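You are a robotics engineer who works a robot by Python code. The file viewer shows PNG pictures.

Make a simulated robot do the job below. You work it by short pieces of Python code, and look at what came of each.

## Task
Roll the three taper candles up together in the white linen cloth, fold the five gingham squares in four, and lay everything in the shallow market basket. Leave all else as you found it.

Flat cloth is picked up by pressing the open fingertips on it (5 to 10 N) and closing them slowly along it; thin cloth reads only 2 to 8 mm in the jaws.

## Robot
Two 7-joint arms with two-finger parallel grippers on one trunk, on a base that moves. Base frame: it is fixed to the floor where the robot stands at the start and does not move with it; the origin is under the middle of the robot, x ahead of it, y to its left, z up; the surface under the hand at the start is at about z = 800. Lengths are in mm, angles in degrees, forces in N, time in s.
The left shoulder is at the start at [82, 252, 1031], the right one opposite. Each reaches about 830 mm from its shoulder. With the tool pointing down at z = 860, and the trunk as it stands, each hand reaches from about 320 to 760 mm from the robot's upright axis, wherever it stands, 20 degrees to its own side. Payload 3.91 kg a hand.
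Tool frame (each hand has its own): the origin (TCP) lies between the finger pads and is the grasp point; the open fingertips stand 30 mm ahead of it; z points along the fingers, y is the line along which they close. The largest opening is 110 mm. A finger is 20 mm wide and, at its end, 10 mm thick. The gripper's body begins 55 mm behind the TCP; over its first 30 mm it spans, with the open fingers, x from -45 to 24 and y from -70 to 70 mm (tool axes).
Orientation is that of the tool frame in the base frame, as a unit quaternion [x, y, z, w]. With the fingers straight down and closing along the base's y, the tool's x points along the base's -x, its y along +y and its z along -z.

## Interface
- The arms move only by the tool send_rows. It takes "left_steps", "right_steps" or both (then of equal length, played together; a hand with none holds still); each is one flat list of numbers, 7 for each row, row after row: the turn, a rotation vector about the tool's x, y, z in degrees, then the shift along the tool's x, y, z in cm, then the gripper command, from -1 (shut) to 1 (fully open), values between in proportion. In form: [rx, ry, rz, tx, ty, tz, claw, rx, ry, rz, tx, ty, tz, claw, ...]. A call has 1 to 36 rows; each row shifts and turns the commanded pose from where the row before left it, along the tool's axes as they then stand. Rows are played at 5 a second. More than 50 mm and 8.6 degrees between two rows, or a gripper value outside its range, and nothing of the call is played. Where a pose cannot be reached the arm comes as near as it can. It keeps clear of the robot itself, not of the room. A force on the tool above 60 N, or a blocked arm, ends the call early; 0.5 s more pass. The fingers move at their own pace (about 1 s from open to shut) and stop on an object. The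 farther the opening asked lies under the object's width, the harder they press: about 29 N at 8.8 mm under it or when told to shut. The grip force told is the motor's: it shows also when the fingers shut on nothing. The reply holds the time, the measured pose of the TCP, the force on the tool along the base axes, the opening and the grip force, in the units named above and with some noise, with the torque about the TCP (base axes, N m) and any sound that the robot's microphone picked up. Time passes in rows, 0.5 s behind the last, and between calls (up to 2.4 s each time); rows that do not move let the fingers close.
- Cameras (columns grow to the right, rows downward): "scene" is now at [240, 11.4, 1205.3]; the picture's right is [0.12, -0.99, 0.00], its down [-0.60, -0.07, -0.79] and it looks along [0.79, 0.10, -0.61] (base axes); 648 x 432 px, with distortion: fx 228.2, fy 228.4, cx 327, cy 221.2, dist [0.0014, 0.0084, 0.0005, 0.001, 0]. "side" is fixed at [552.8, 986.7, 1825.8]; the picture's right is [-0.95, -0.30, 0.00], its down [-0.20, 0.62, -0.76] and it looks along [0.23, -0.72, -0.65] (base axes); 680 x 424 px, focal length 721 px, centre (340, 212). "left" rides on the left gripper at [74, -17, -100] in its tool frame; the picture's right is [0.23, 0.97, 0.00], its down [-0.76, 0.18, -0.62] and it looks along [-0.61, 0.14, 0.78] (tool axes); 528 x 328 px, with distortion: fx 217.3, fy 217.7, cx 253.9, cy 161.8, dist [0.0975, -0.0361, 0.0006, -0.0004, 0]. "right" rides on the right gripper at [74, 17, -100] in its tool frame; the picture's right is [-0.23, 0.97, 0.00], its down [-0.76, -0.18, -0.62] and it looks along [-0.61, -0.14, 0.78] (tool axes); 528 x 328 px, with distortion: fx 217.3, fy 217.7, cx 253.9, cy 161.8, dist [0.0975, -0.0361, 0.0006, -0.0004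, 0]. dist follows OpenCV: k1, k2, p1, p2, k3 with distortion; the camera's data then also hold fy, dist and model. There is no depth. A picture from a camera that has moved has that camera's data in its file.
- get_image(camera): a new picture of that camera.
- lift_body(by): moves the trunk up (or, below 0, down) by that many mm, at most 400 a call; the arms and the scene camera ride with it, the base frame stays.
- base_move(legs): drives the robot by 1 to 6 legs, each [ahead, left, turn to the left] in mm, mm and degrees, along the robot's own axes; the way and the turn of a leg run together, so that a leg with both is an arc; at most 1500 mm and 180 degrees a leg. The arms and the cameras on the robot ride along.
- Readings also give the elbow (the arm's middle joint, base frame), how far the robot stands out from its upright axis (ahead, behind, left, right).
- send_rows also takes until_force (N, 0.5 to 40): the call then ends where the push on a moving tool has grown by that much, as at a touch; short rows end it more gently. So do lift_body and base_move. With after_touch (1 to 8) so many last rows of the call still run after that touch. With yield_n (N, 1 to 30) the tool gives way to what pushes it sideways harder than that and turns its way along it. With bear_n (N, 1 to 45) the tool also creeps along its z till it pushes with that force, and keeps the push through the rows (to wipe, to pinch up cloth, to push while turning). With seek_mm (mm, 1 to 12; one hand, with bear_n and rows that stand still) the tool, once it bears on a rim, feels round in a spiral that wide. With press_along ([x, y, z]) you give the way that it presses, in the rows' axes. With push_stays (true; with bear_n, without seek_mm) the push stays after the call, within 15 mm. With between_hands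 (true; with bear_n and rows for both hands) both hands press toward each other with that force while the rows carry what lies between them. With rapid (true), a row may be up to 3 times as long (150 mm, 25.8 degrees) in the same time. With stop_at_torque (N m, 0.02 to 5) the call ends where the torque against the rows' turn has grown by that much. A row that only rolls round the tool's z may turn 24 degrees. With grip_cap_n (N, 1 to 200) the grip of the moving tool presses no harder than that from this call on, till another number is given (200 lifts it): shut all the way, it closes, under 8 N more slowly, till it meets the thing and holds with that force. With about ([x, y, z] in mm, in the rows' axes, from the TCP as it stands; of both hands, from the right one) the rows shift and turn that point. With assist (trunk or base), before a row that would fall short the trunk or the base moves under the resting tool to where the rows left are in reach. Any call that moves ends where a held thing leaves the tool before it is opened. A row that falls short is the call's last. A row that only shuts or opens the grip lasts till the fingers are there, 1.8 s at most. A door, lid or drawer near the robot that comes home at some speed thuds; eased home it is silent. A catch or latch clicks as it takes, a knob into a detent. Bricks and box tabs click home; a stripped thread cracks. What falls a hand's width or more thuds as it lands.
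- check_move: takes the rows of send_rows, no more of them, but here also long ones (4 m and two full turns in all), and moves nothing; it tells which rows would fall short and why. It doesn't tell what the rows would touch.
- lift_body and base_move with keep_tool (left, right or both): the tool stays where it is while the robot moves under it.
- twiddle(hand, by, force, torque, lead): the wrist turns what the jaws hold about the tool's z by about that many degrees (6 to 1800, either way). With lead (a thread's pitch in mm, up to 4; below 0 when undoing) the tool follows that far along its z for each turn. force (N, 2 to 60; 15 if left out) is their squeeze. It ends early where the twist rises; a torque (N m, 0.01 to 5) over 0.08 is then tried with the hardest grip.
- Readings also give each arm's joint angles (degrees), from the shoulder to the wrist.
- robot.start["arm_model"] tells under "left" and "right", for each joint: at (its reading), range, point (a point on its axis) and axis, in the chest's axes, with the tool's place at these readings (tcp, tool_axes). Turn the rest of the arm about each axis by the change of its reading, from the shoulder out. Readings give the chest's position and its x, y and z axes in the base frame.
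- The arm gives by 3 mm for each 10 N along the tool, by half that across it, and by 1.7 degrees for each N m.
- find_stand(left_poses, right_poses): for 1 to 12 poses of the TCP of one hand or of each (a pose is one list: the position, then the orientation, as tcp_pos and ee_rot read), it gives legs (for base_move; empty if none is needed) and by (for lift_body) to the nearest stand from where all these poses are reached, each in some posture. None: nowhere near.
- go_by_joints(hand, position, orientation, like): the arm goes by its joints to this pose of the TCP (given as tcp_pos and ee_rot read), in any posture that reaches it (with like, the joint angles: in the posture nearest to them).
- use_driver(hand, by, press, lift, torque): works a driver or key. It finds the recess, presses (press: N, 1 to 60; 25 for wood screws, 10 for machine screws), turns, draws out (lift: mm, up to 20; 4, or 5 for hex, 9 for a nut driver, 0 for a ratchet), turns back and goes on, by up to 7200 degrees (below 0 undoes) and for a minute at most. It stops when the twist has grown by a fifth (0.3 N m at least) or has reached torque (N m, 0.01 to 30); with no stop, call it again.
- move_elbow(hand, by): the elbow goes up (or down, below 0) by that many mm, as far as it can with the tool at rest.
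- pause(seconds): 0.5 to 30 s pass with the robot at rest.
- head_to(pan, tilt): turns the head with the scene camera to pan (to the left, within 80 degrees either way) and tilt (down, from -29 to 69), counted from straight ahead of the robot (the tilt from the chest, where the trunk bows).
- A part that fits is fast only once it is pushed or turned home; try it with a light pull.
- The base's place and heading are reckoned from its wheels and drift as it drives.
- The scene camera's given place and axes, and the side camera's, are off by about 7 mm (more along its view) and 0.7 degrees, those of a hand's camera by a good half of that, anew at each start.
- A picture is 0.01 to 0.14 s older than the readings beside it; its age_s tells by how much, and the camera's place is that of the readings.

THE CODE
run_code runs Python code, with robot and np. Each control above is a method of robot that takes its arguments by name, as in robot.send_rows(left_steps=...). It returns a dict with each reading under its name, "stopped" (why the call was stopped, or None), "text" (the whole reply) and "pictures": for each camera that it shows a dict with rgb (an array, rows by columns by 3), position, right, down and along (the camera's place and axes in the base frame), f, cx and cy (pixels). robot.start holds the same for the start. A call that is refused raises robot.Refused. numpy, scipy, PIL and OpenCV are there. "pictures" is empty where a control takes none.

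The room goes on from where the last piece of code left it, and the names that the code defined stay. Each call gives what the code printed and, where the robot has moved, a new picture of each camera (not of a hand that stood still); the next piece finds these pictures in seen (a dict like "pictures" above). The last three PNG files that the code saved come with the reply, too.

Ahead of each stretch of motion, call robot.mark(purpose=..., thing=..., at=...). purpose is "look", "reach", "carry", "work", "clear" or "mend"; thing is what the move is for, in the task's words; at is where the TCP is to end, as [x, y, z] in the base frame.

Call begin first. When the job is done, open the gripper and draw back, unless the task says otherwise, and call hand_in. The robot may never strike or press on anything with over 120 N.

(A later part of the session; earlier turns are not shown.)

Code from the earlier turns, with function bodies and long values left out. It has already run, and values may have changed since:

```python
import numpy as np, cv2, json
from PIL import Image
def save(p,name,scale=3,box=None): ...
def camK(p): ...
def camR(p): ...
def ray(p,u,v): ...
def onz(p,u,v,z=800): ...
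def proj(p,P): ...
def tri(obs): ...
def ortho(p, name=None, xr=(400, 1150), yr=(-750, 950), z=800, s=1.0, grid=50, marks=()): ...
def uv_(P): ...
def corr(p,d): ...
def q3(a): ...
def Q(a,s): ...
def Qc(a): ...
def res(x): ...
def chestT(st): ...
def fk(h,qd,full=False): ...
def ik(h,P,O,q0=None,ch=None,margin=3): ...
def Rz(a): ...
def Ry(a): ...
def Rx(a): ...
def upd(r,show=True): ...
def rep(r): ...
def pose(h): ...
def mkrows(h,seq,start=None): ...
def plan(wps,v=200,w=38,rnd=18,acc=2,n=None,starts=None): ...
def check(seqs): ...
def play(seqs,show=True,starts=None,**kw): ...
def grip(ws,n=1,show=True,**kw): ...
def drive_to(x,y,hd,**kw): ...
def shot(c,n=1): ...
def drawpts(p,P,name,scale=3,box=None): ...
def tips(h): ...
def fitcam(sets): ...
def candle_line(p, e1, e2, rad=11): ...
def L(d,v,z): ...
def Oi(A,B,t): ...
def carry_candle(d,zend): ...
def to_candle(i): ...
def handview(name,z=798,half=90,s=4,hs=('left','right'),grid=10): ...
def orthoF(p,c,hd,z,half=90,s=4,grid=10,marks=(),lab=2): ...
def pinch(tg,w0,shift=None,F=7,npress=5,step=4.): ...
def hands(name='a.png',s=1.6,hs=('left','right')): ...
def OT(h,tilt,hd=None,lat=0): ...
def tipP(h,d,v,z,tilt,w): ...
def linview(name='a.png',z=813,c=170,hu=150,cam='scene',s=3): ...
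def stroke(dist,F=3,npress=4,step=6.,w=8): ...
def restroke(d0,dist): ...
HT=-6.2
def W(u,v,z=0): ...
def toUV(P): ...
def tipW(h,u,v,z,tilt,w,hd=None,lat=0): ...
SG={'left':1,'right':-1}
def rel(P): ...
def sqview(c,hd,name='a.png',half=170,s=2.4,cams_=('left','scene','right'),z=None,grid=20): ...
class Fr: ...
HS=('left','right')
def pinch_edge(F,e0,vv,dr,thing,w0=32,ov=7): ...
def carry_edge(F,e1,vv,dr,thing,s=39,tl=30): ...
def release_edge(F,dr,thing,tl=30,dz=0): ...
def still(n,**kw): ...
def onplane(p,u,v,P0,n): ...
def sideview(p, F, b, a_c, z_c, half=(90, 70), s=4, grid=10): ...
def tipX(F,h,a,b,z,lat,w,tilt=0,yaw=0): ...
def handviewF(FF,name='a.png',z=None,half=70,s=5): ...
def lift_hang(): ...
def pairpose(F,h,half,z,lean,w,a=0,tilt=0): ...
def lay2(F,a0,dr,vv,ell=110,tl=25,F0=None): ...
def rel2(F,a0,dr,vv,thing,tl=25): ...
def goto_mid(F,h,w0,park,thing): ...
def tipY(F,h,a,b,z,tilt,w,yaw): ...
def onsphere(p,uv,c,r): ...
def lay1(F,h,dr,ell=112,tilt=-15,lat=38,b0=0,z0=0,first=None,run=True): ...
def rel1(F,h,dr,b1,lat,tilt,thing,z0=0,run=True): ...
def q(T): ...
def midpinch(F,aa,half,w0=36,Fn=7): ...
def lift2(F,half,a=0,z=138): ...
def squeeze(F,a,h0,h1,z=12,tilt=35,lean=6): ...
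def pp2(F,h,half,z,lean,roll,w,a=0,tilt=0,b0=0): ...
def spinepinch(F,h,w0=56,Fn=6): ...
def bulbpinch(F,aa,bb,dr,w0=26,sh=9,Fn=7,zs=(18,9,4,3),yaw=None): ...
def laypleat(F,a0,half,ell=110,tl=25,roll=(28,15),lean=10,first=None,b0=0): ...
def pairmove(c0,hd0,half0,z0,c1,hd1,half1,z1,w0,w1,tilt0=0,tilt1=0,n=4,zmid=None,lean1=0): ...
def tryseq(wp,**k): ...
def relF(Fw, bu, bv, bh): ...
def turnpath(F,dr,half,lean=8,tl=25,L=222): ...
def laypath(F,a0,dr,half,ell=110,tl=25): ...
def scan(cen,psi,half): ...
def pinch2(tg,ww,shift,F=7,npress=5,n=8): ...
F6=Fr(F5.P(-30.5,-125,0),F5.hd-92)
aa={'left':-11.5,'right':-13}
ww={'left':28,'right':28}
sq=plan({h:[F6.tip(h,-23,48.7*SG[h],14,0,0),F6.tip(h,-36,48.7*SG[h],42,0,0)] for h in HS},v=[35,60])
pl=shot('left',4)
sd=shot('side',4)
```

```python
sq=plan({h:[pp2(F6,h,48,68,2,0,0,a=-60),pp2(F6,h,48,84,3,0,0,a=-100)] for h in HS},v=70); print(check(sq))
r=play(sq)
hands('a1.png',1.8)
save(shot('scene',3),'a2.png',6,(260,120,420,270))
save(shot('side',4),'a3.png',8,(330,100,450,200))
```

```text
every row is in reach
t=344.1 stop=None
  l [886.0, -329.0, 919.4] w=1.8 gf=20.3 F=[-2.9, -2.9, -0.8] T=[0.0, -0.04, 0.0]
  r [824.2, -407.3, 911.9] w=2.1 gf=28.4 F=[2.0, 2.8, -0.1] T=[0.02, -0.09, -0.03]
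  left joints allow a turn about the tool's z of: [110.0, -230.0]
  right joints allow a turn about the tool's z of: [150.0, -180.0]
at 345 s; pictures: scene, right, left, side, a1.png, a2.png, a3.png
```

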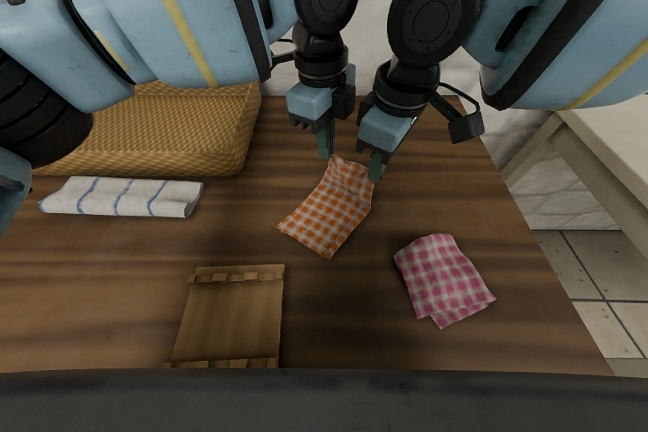

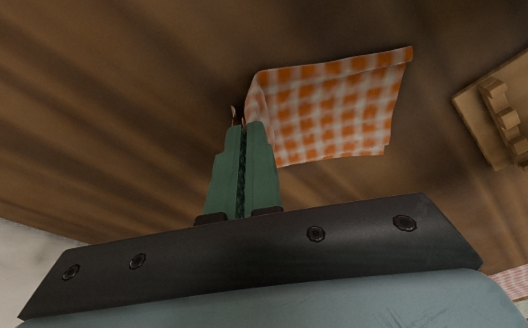

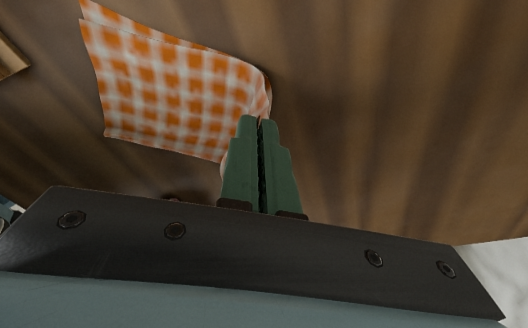

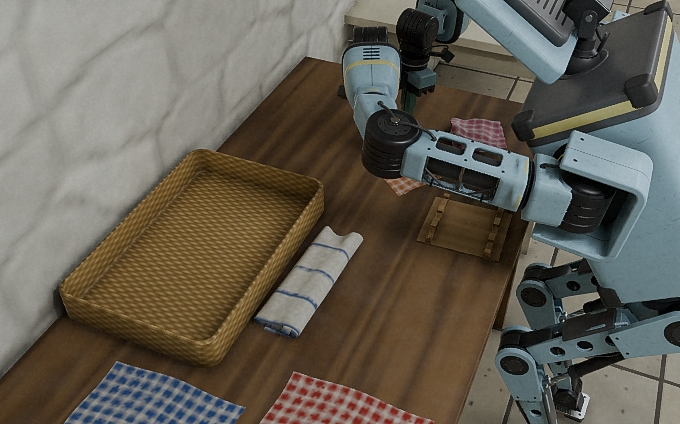

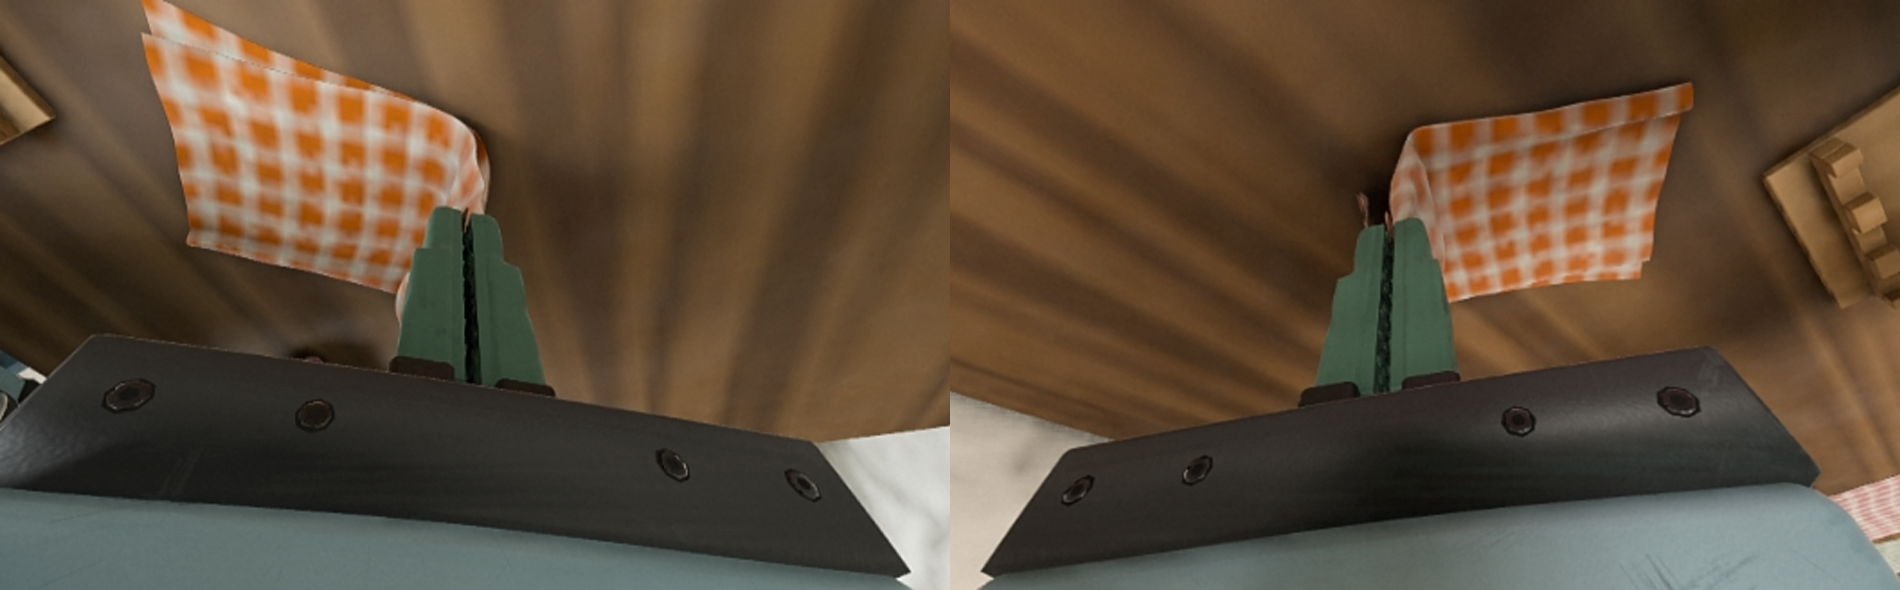

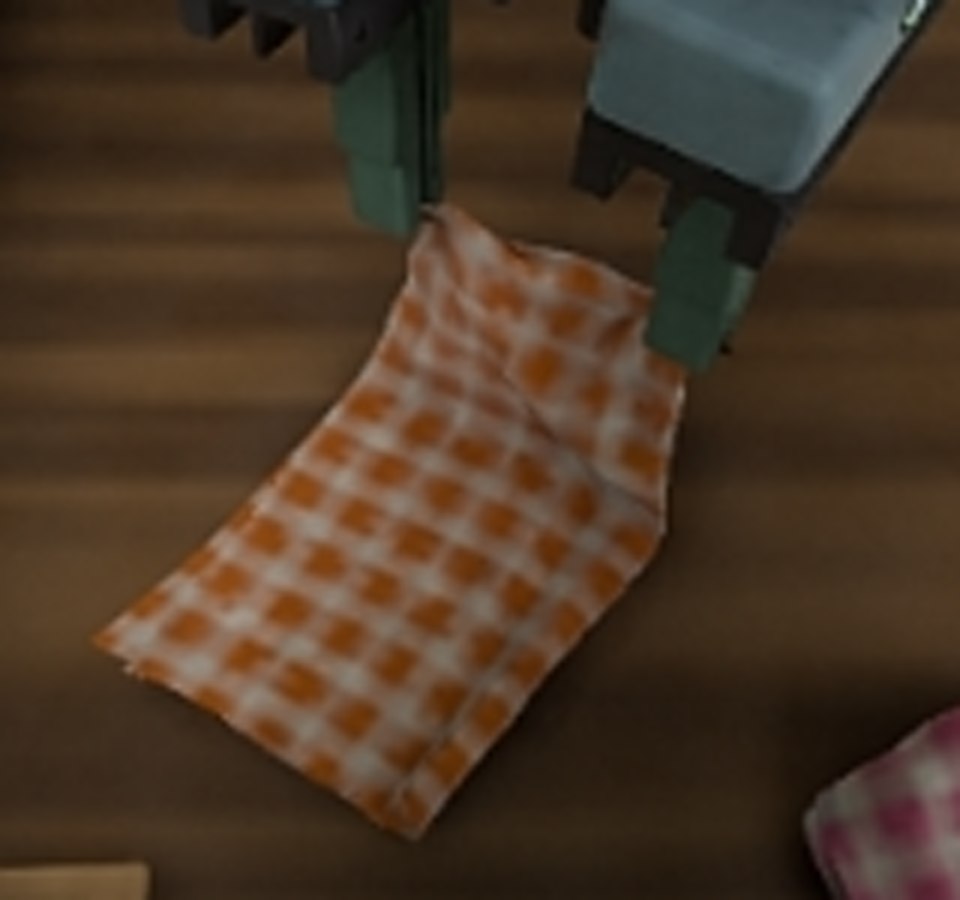

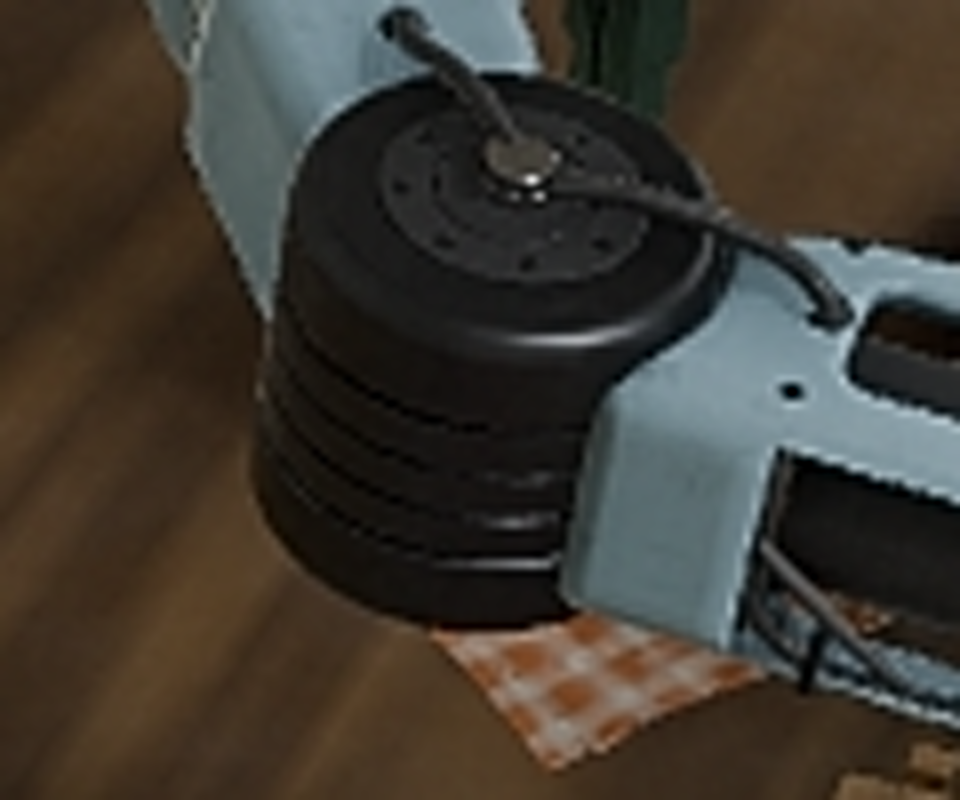

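```python
sq=plan({h:[pp2(F6,h,47,82,5,0,0,a=-140,tilt=6,b0=2),pp2(F6,h,46.5,55,5,0,0,a=-188,tilt=16,b0=5),pp2(F6,h,46.5,28,5,0,0,a=-215,tilt=24,b0=7),pp2(F6,h,46.5,14,5,0,0,a=-224,tilt=28,b0=7)] for h in HS},v=[70,70,60,40]); print(check(sq))
r=play(sq)
hands('a1.png',1.8)
ps=sqview(F6.P(-180,0,0),F6.hd,'a2.png',half=110,s=3,cams_=('left','scene','right'),grid=10)
```

```text
every row is in reach
t=348.5 stop=None
  l [781.6, -239.1, 844.9] w=1.8 gf=20.6 F=[-0.7, 0.3, -0.3] T=[-0.04, -0.08, 0.03]
  r [721.0, -316.9, 838.2] w=2.1 gf=29.2 F=[-0.1, 0.3, 0.0] T=[-0.01, -0.03, -0.03]
  left joints allow a turn about the tool's z of: [170.0, -230.0]
  right joints allow a turn about the tool's z of: [120.0, -230.0]
at 348 s; pictures: scene, right, left, side, a1.png, a2.png
```

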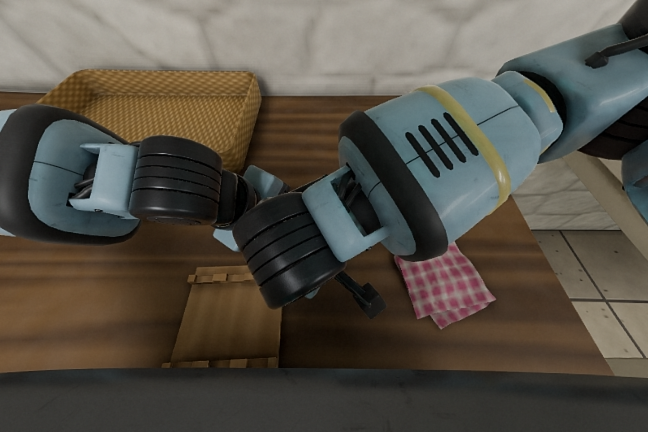

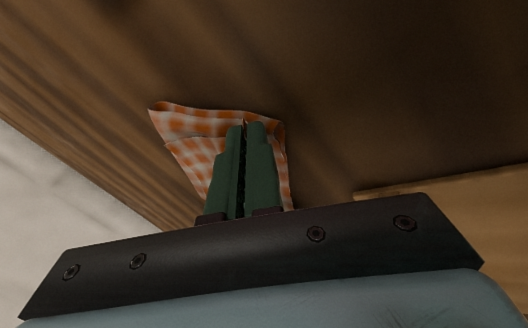

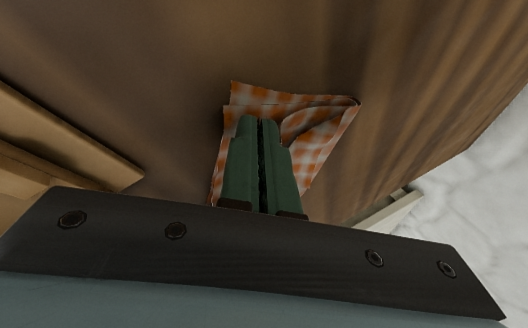

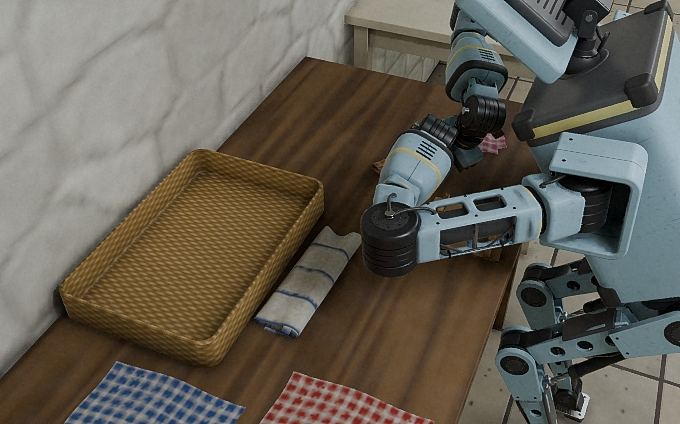

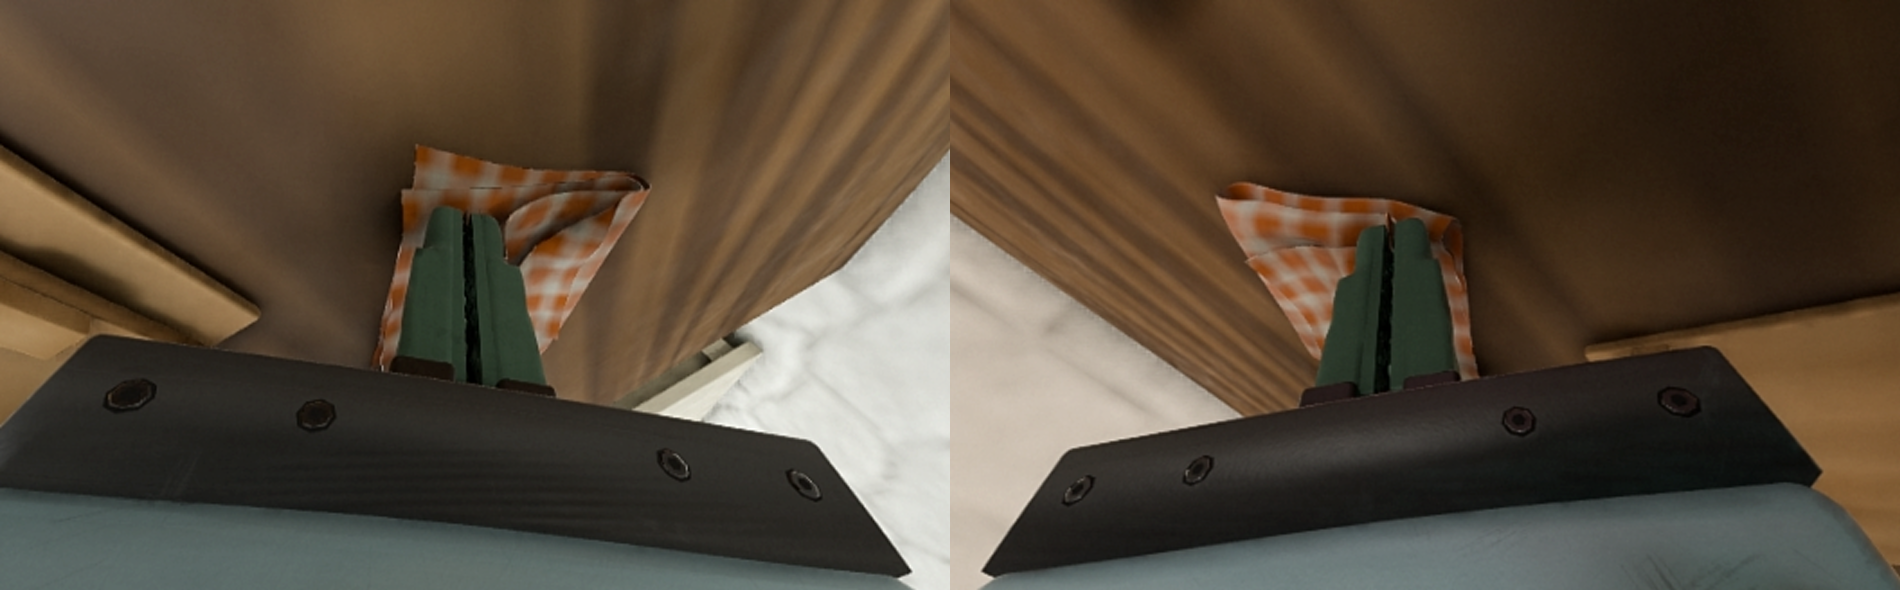

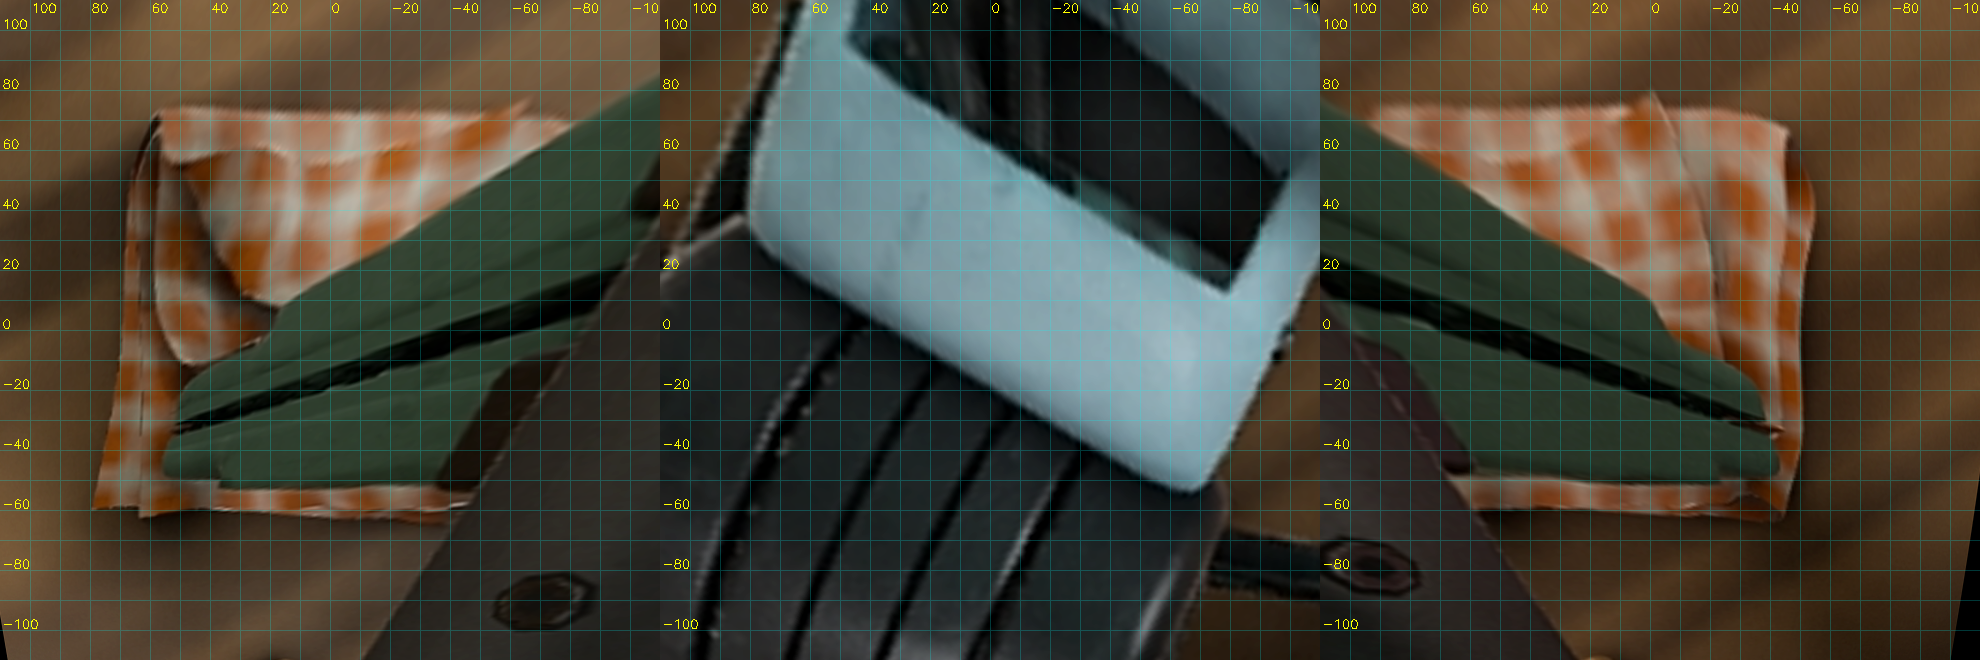

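```python
robot.mark(purpose='clear',thing='orange gingham square',at=list(F6.tip('right',-232,-70,75,0,30)[0]))
sq={h:[pp2(F6,h,hf,z,5,0,w,a=a,tilt=t,b0=7) for a,z,t,w,hf in [(-226,15,28,12,46.5),(-229,17,28,22,47),(-234,24,26,26,49),(-238,38,22,30,54),(-236,55,16,32,62),(-228,70,9,32,72),(-222,78,3,32,78)]] for h in HS}
print(check(sq)); r=play(sq)
hands('a1.png',1.8)
ps=sqview(F6.P(-180,0,0),F6.hd,'a2.png',half=110,s=3,cams_=('left','scene','right'),grid=10)
```

```text
every row is in reach
t=350.3 stop=None
  l [812.4, -223.3, 912.5] w=32.8 gf=0.1 F=[-0.7, -0.4, -0.1] T=[0.06, -0.08, 0.0]
  r [712.5, -349.8, 906.5] w=30.6 gf=0.0 F=[-0.1, 0.5, 0.0] T=[-0.06, -0.01, -0.01]
  left joints allow a turn about the tool's z of: [120.0, -220.0]
  right joints allow a turn about the tool's z of: [130.0, -210.0]
at 350 s; pictures: scene, right, left, side, a1.png, a2.png
```

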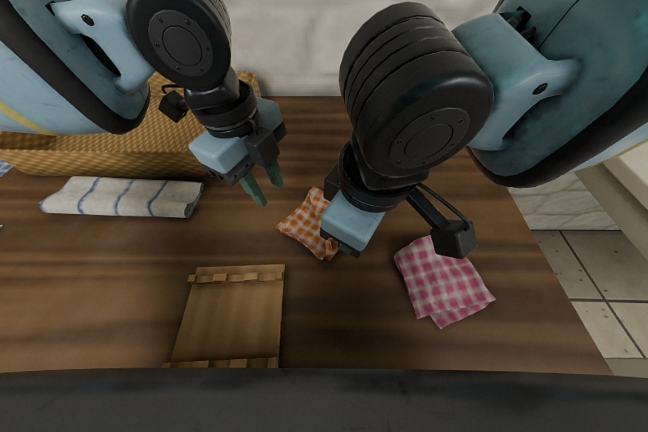

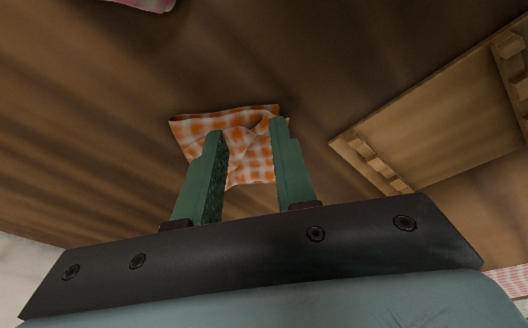

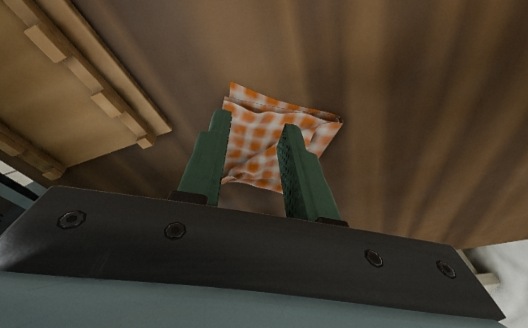

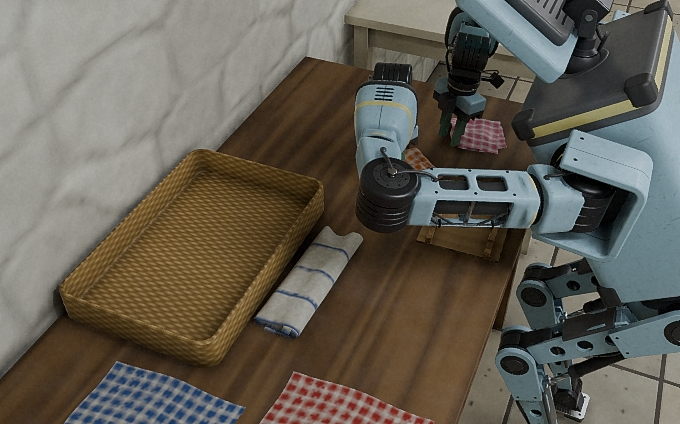

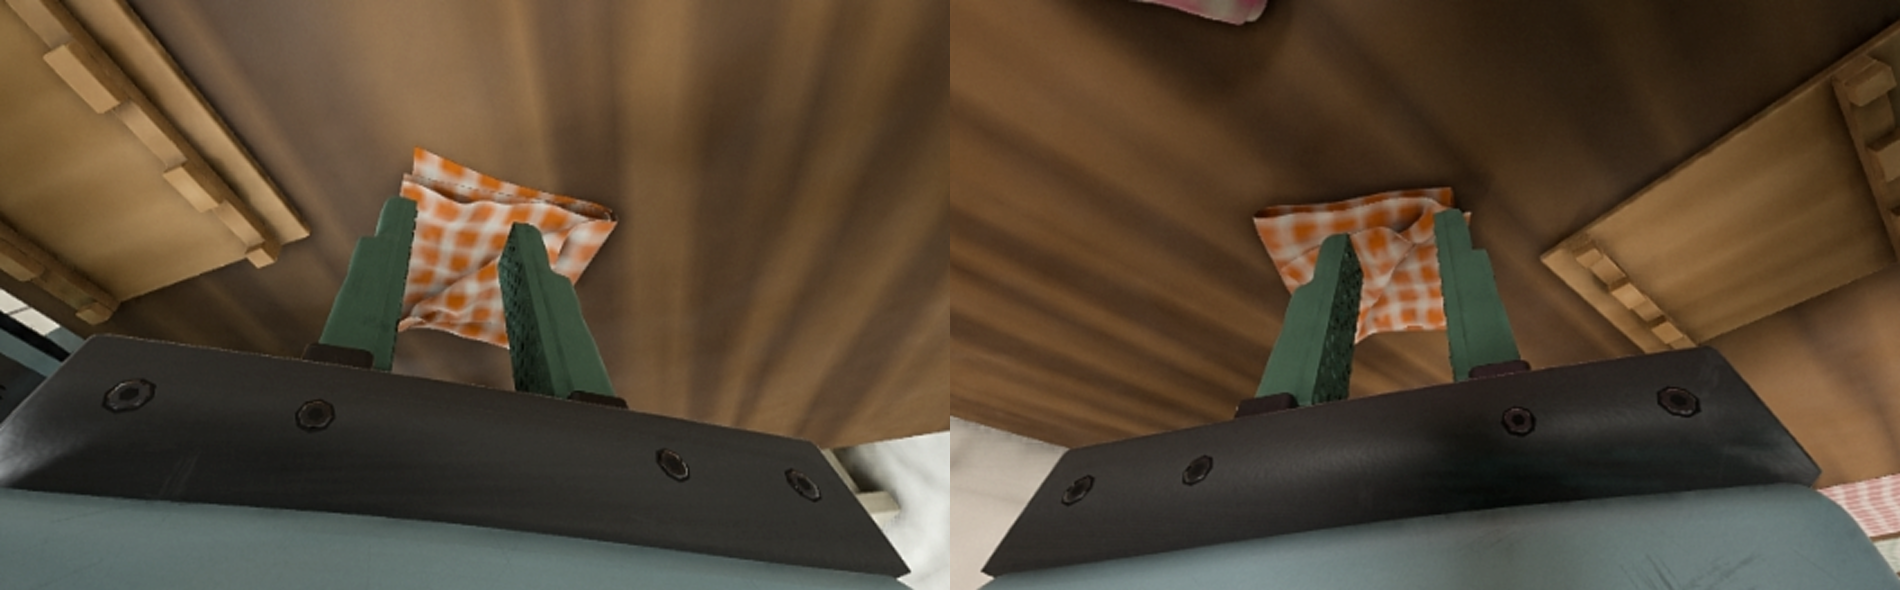

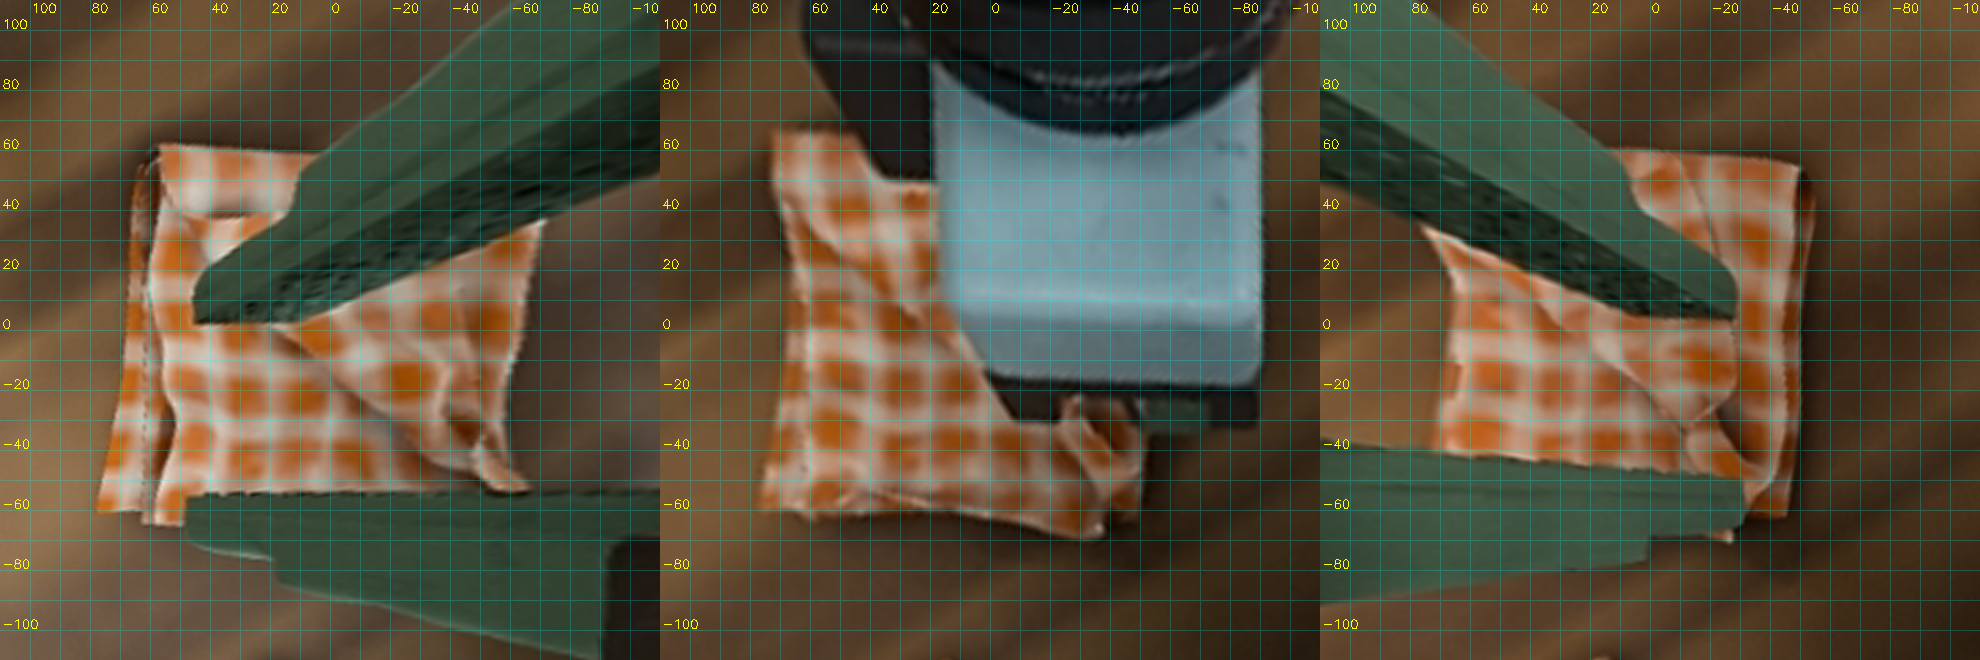

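```python
F7=Fr(F6.P(-126,6,0),F6.hd-2)
robot.mark(purpose='mend',thing='orange gingham square',at=list(F7.tip('right',-10,-49,3,0,26)[0]))
sq=plan({h:[pp2(F7,h,56,62,2,0,27,a=-40),pp2(F7,h,49,36,0,0,26,a=-8)] for h in HS},v=[160,90]); c=check(sq); print(c)
if 'every row' in c:
    play(sq)
    hands('a1.png',1.8)
    ps=sqview(F7.P(-40,0,0),F7.hd,'a2.png',half=90,s=3.6,cams_=('left','scene','right'),grid=10,z={'left':812,'right':806,'scene':812})
```

```text
every row is in reach
t=351.9 stop=None
  l [864.6, -304.5, 869.9] w=26.9 gf=0.0 F=[-0.7, -0.1, -0.1] T=[0.02, -0.09, 0.01]
  r [800.6, -380.1, 862.4] w=27.5 gf=0.0 F=[0.0, 0.2, -0.1] T=[-0.03, 0.0, 0.0]
  left joints allow a turn about the tool's z of: [120.0, -140.0]
  right joints allow a turn about the tool's z of: [140.0, -160.0]
at 352 s; pictures: scene, right, left, side, a1.png, a2.png
```

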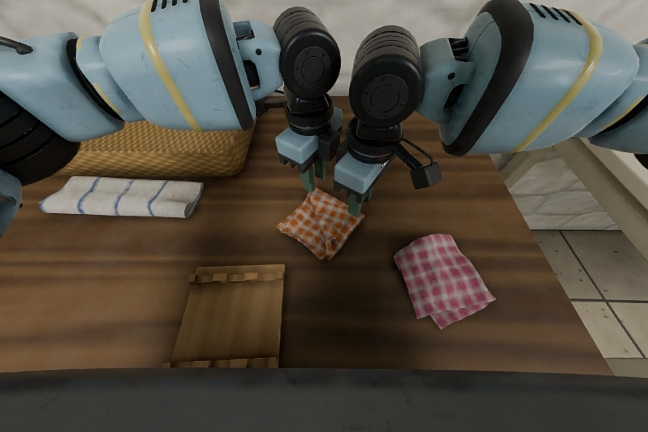

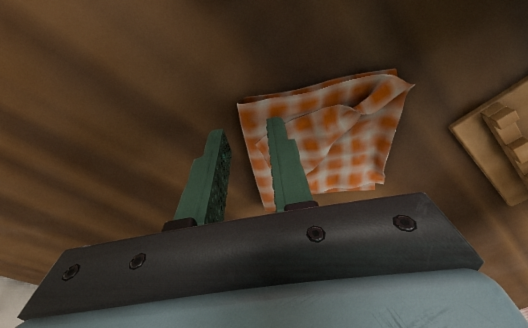

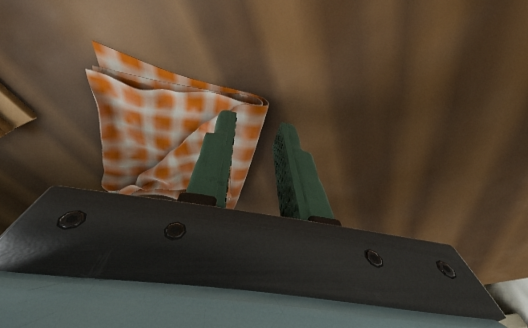

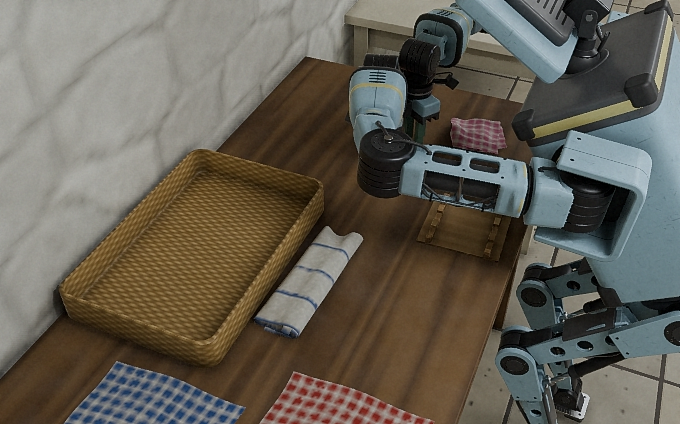

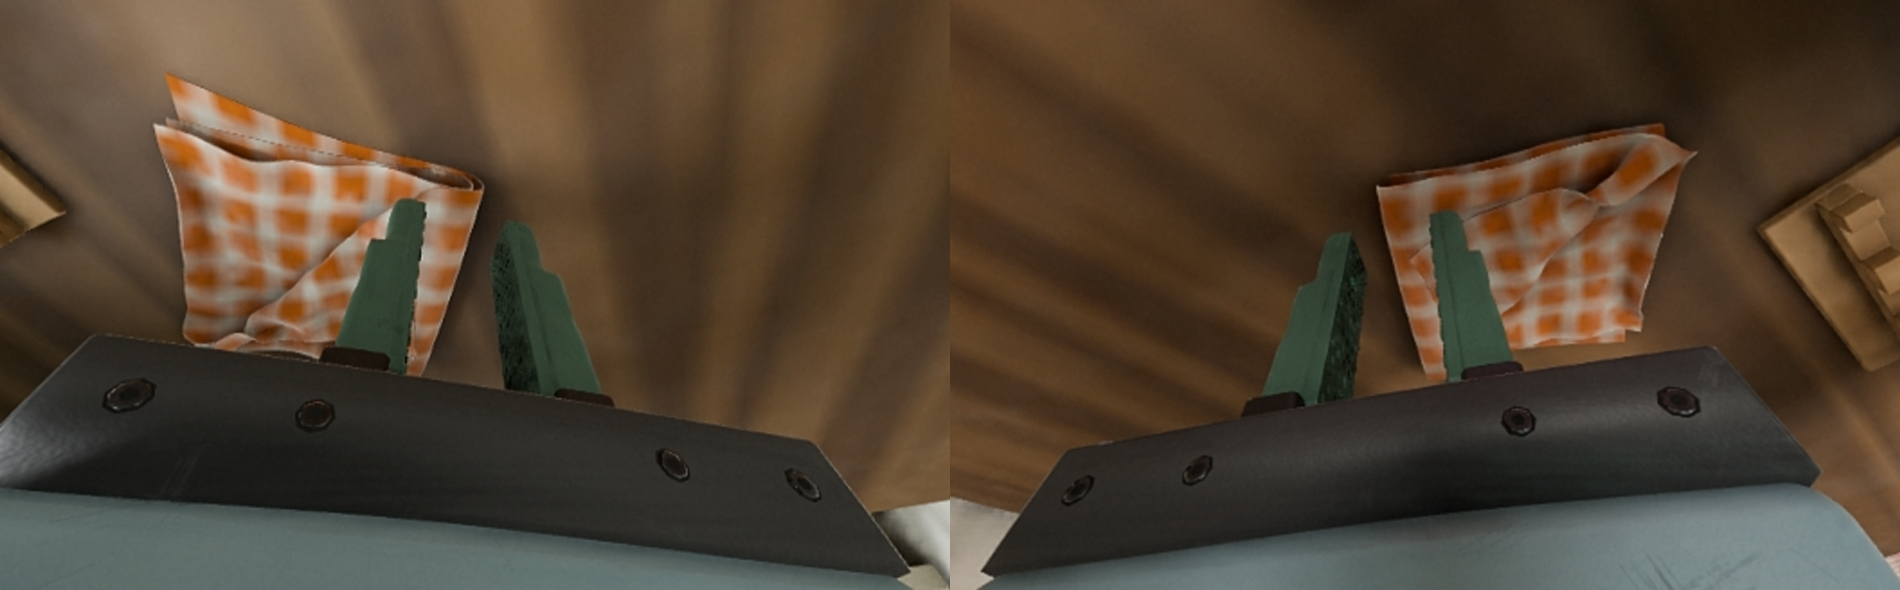

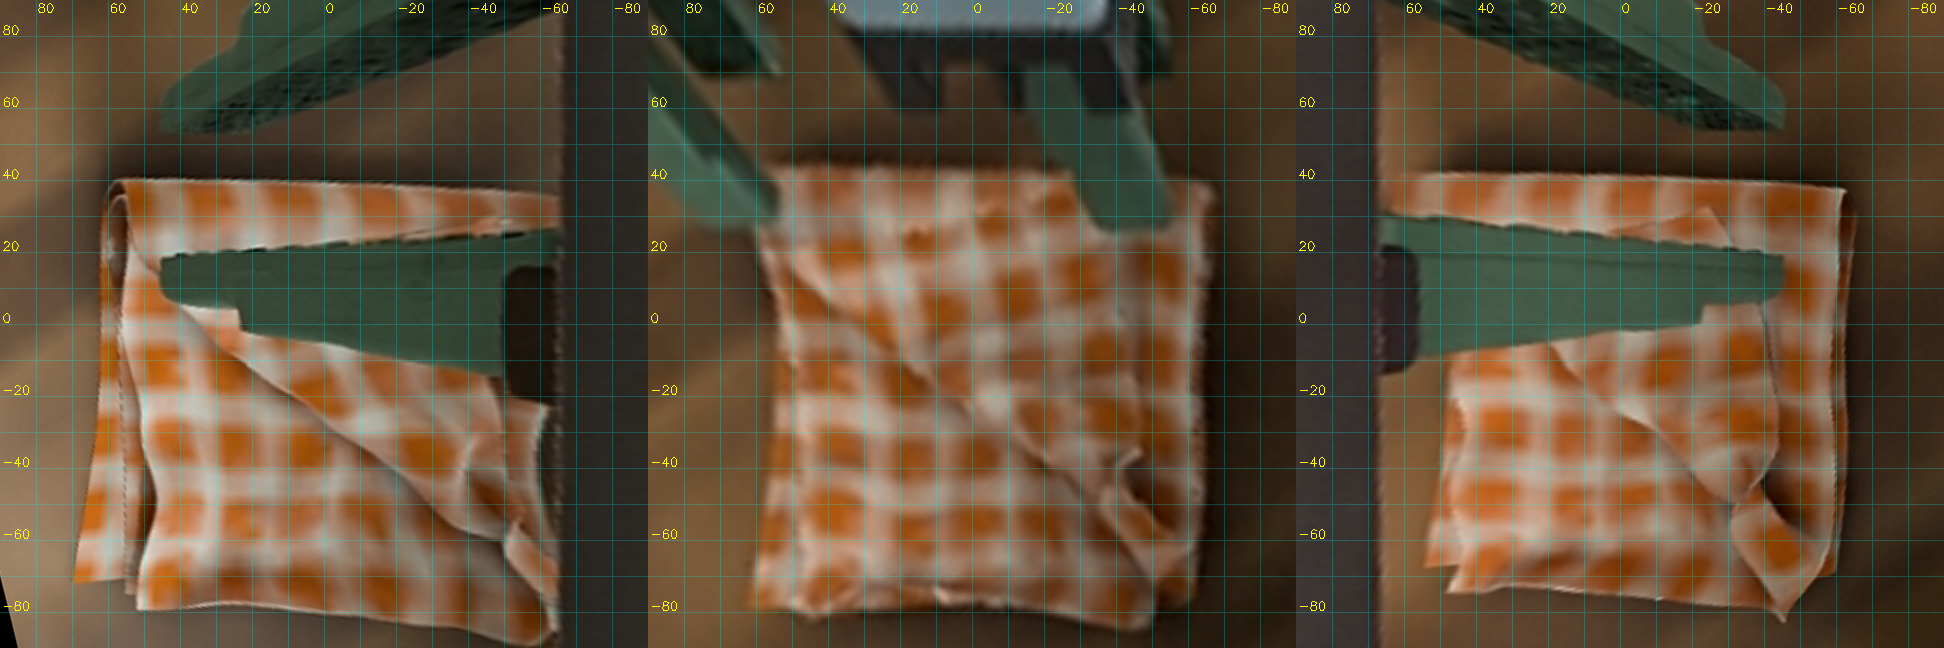

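```python
aa={'left':-10,'right':-12.5}; bb={'left':53,'right':-51}; ww={'left':27,'right':28}
play({h:[F7.tip(h,aa[h],bb[h],z,0,ww[h]) for z in (27,17,9,5)] for h in HS},show=False)
r=pinch2({h:F7.tip(h,aa[h],bb[h],5,0,0)[:2] for h in HS},ww,{h:F7.eu*-9 for h in HS},F=6)
hands('a1.png',1.8)
```

```text
t=356.4 stop=None
  l [859.0, -296.3, 837.6] w=4.2 gf=29.4 F=[-0.6, -2.2, 5.5] T=[0.0, -0.01, 0.0]
  r [790.2, -373.3, 828.2] w=8.5 gf=17.7 F=[1.6, 0.0, 6.6] T=[-0.02, -0.01, -0.01]
  left_mean force: [-0.34, -2.26, 6.54]
  right_mean force: [1.74, 0.12, 5.53]
  left joints allow a turn about the tool's z of: [120.0, -140.0]
  right joints allow a turn about the tool's z of: [140.0, -170.0]
at 356 s; pictures: scene, right, left, side, a1.png
```

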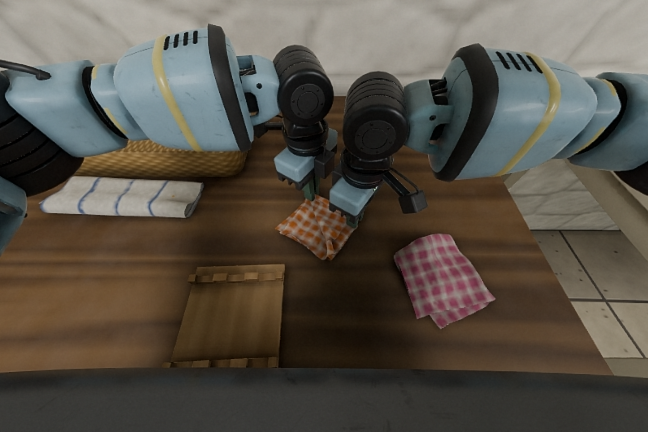

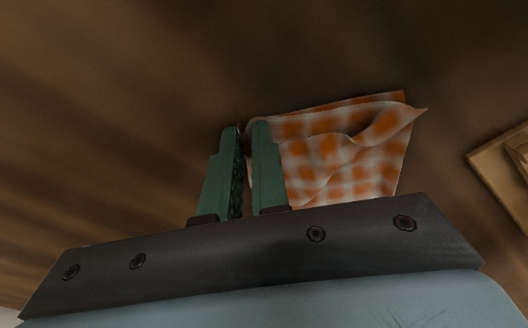

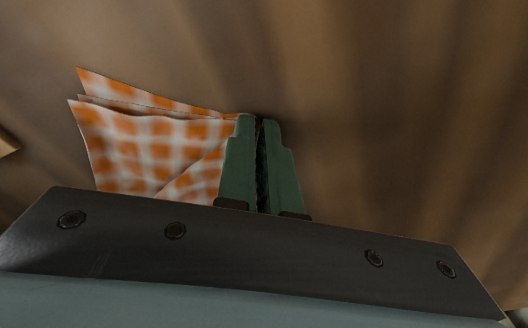

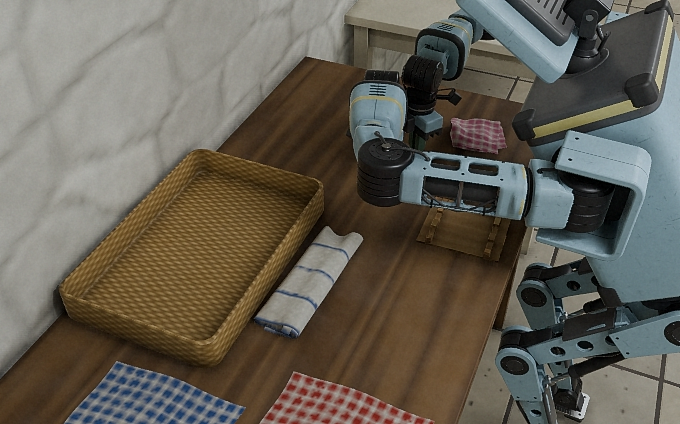

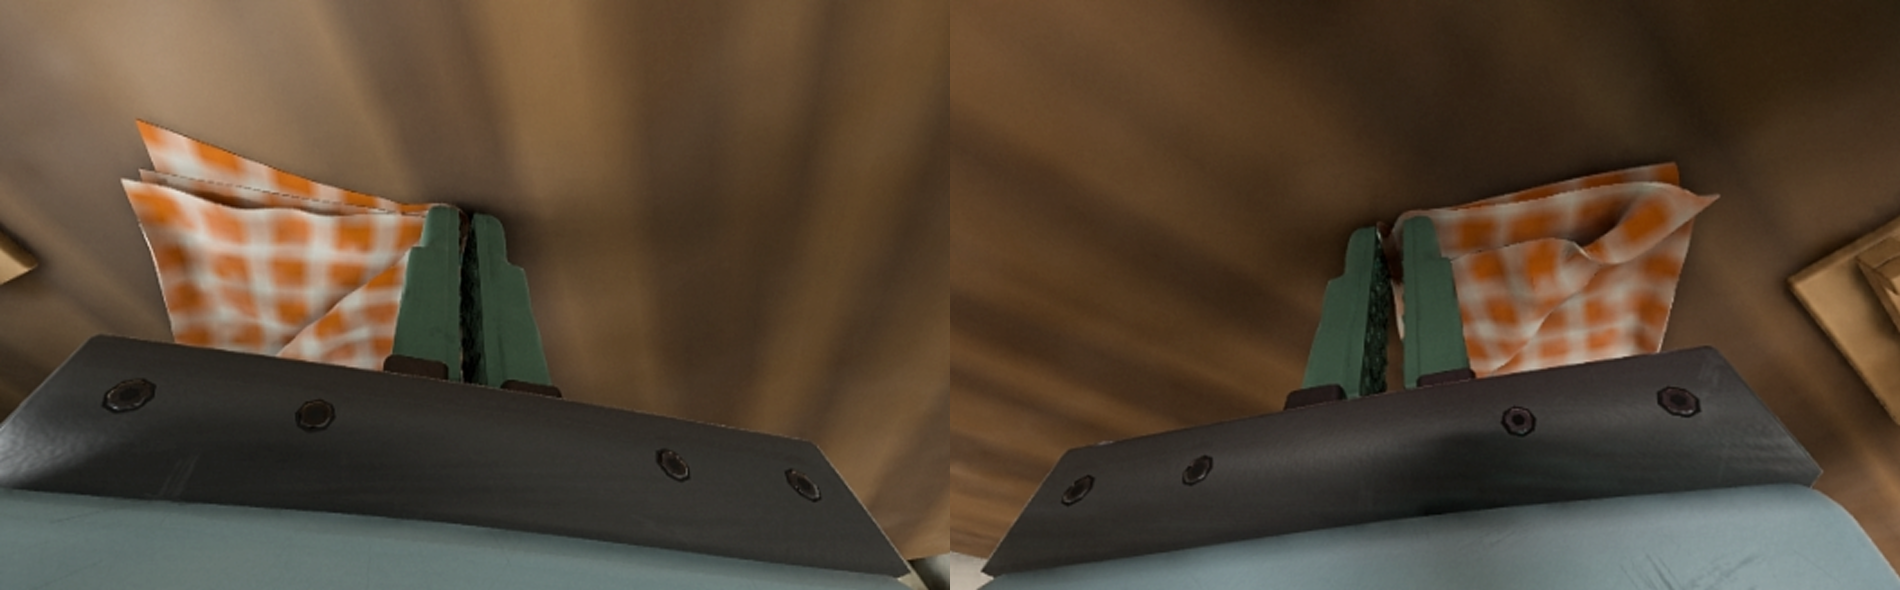

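```python
F8o=Fr(W(810,-225,0),HT)
wp={h:[pp2(F7,h,51.5,22,1,0,0,a=-24,b0=1),pp2(F7,h,51,85,2,0,0,a=-55,b0=1)] for h in HS}
w2=pairmove(F7.P(-55,1,0),F7.hd,51,135,F8o.c,HT,51,138,0,0,n=2,lean1=2)
sq=plan({h:wp[h]+w2[h] for h in HS},v=[40,90,100,100],w=30); c=check(sq); print(len(sq['left']),c)
if 'every row' in c:
    for h in HS: sq[h]+=[sq[h][-1]]*2
    r=play(sq)
    hands('a1.png',1.8)
    save(shot('scene',3),'a2.png',6,(240,110,400,260))
```

```text
14 every row is in reach
t=359.7 stop=None
  l [785.0, -259.3, 969.2] w=3.2 gf=28.8 F=[-0.4, -0.4, -0.3] T=[0.03, -0.05, -0.04]
  r [775.5, -362.1, 963.1] w=7.4 gf=14.4 F=[-0.3, 0.4, -0.1] T=[-0.02, -0.05, 0.0]
  left_mean force: [-0.85, 0.03, -0.2]
  right_mean force: [-0.19, 0.4, 0.03]
  left joints allow a turn about the tool's z of: [170.0, -190.0]
  right joints allow a turn about the tool's z of: [150.0, -170.0]
at 361 s; pictures: scene, right, left, side, a1.png, a2.png
```

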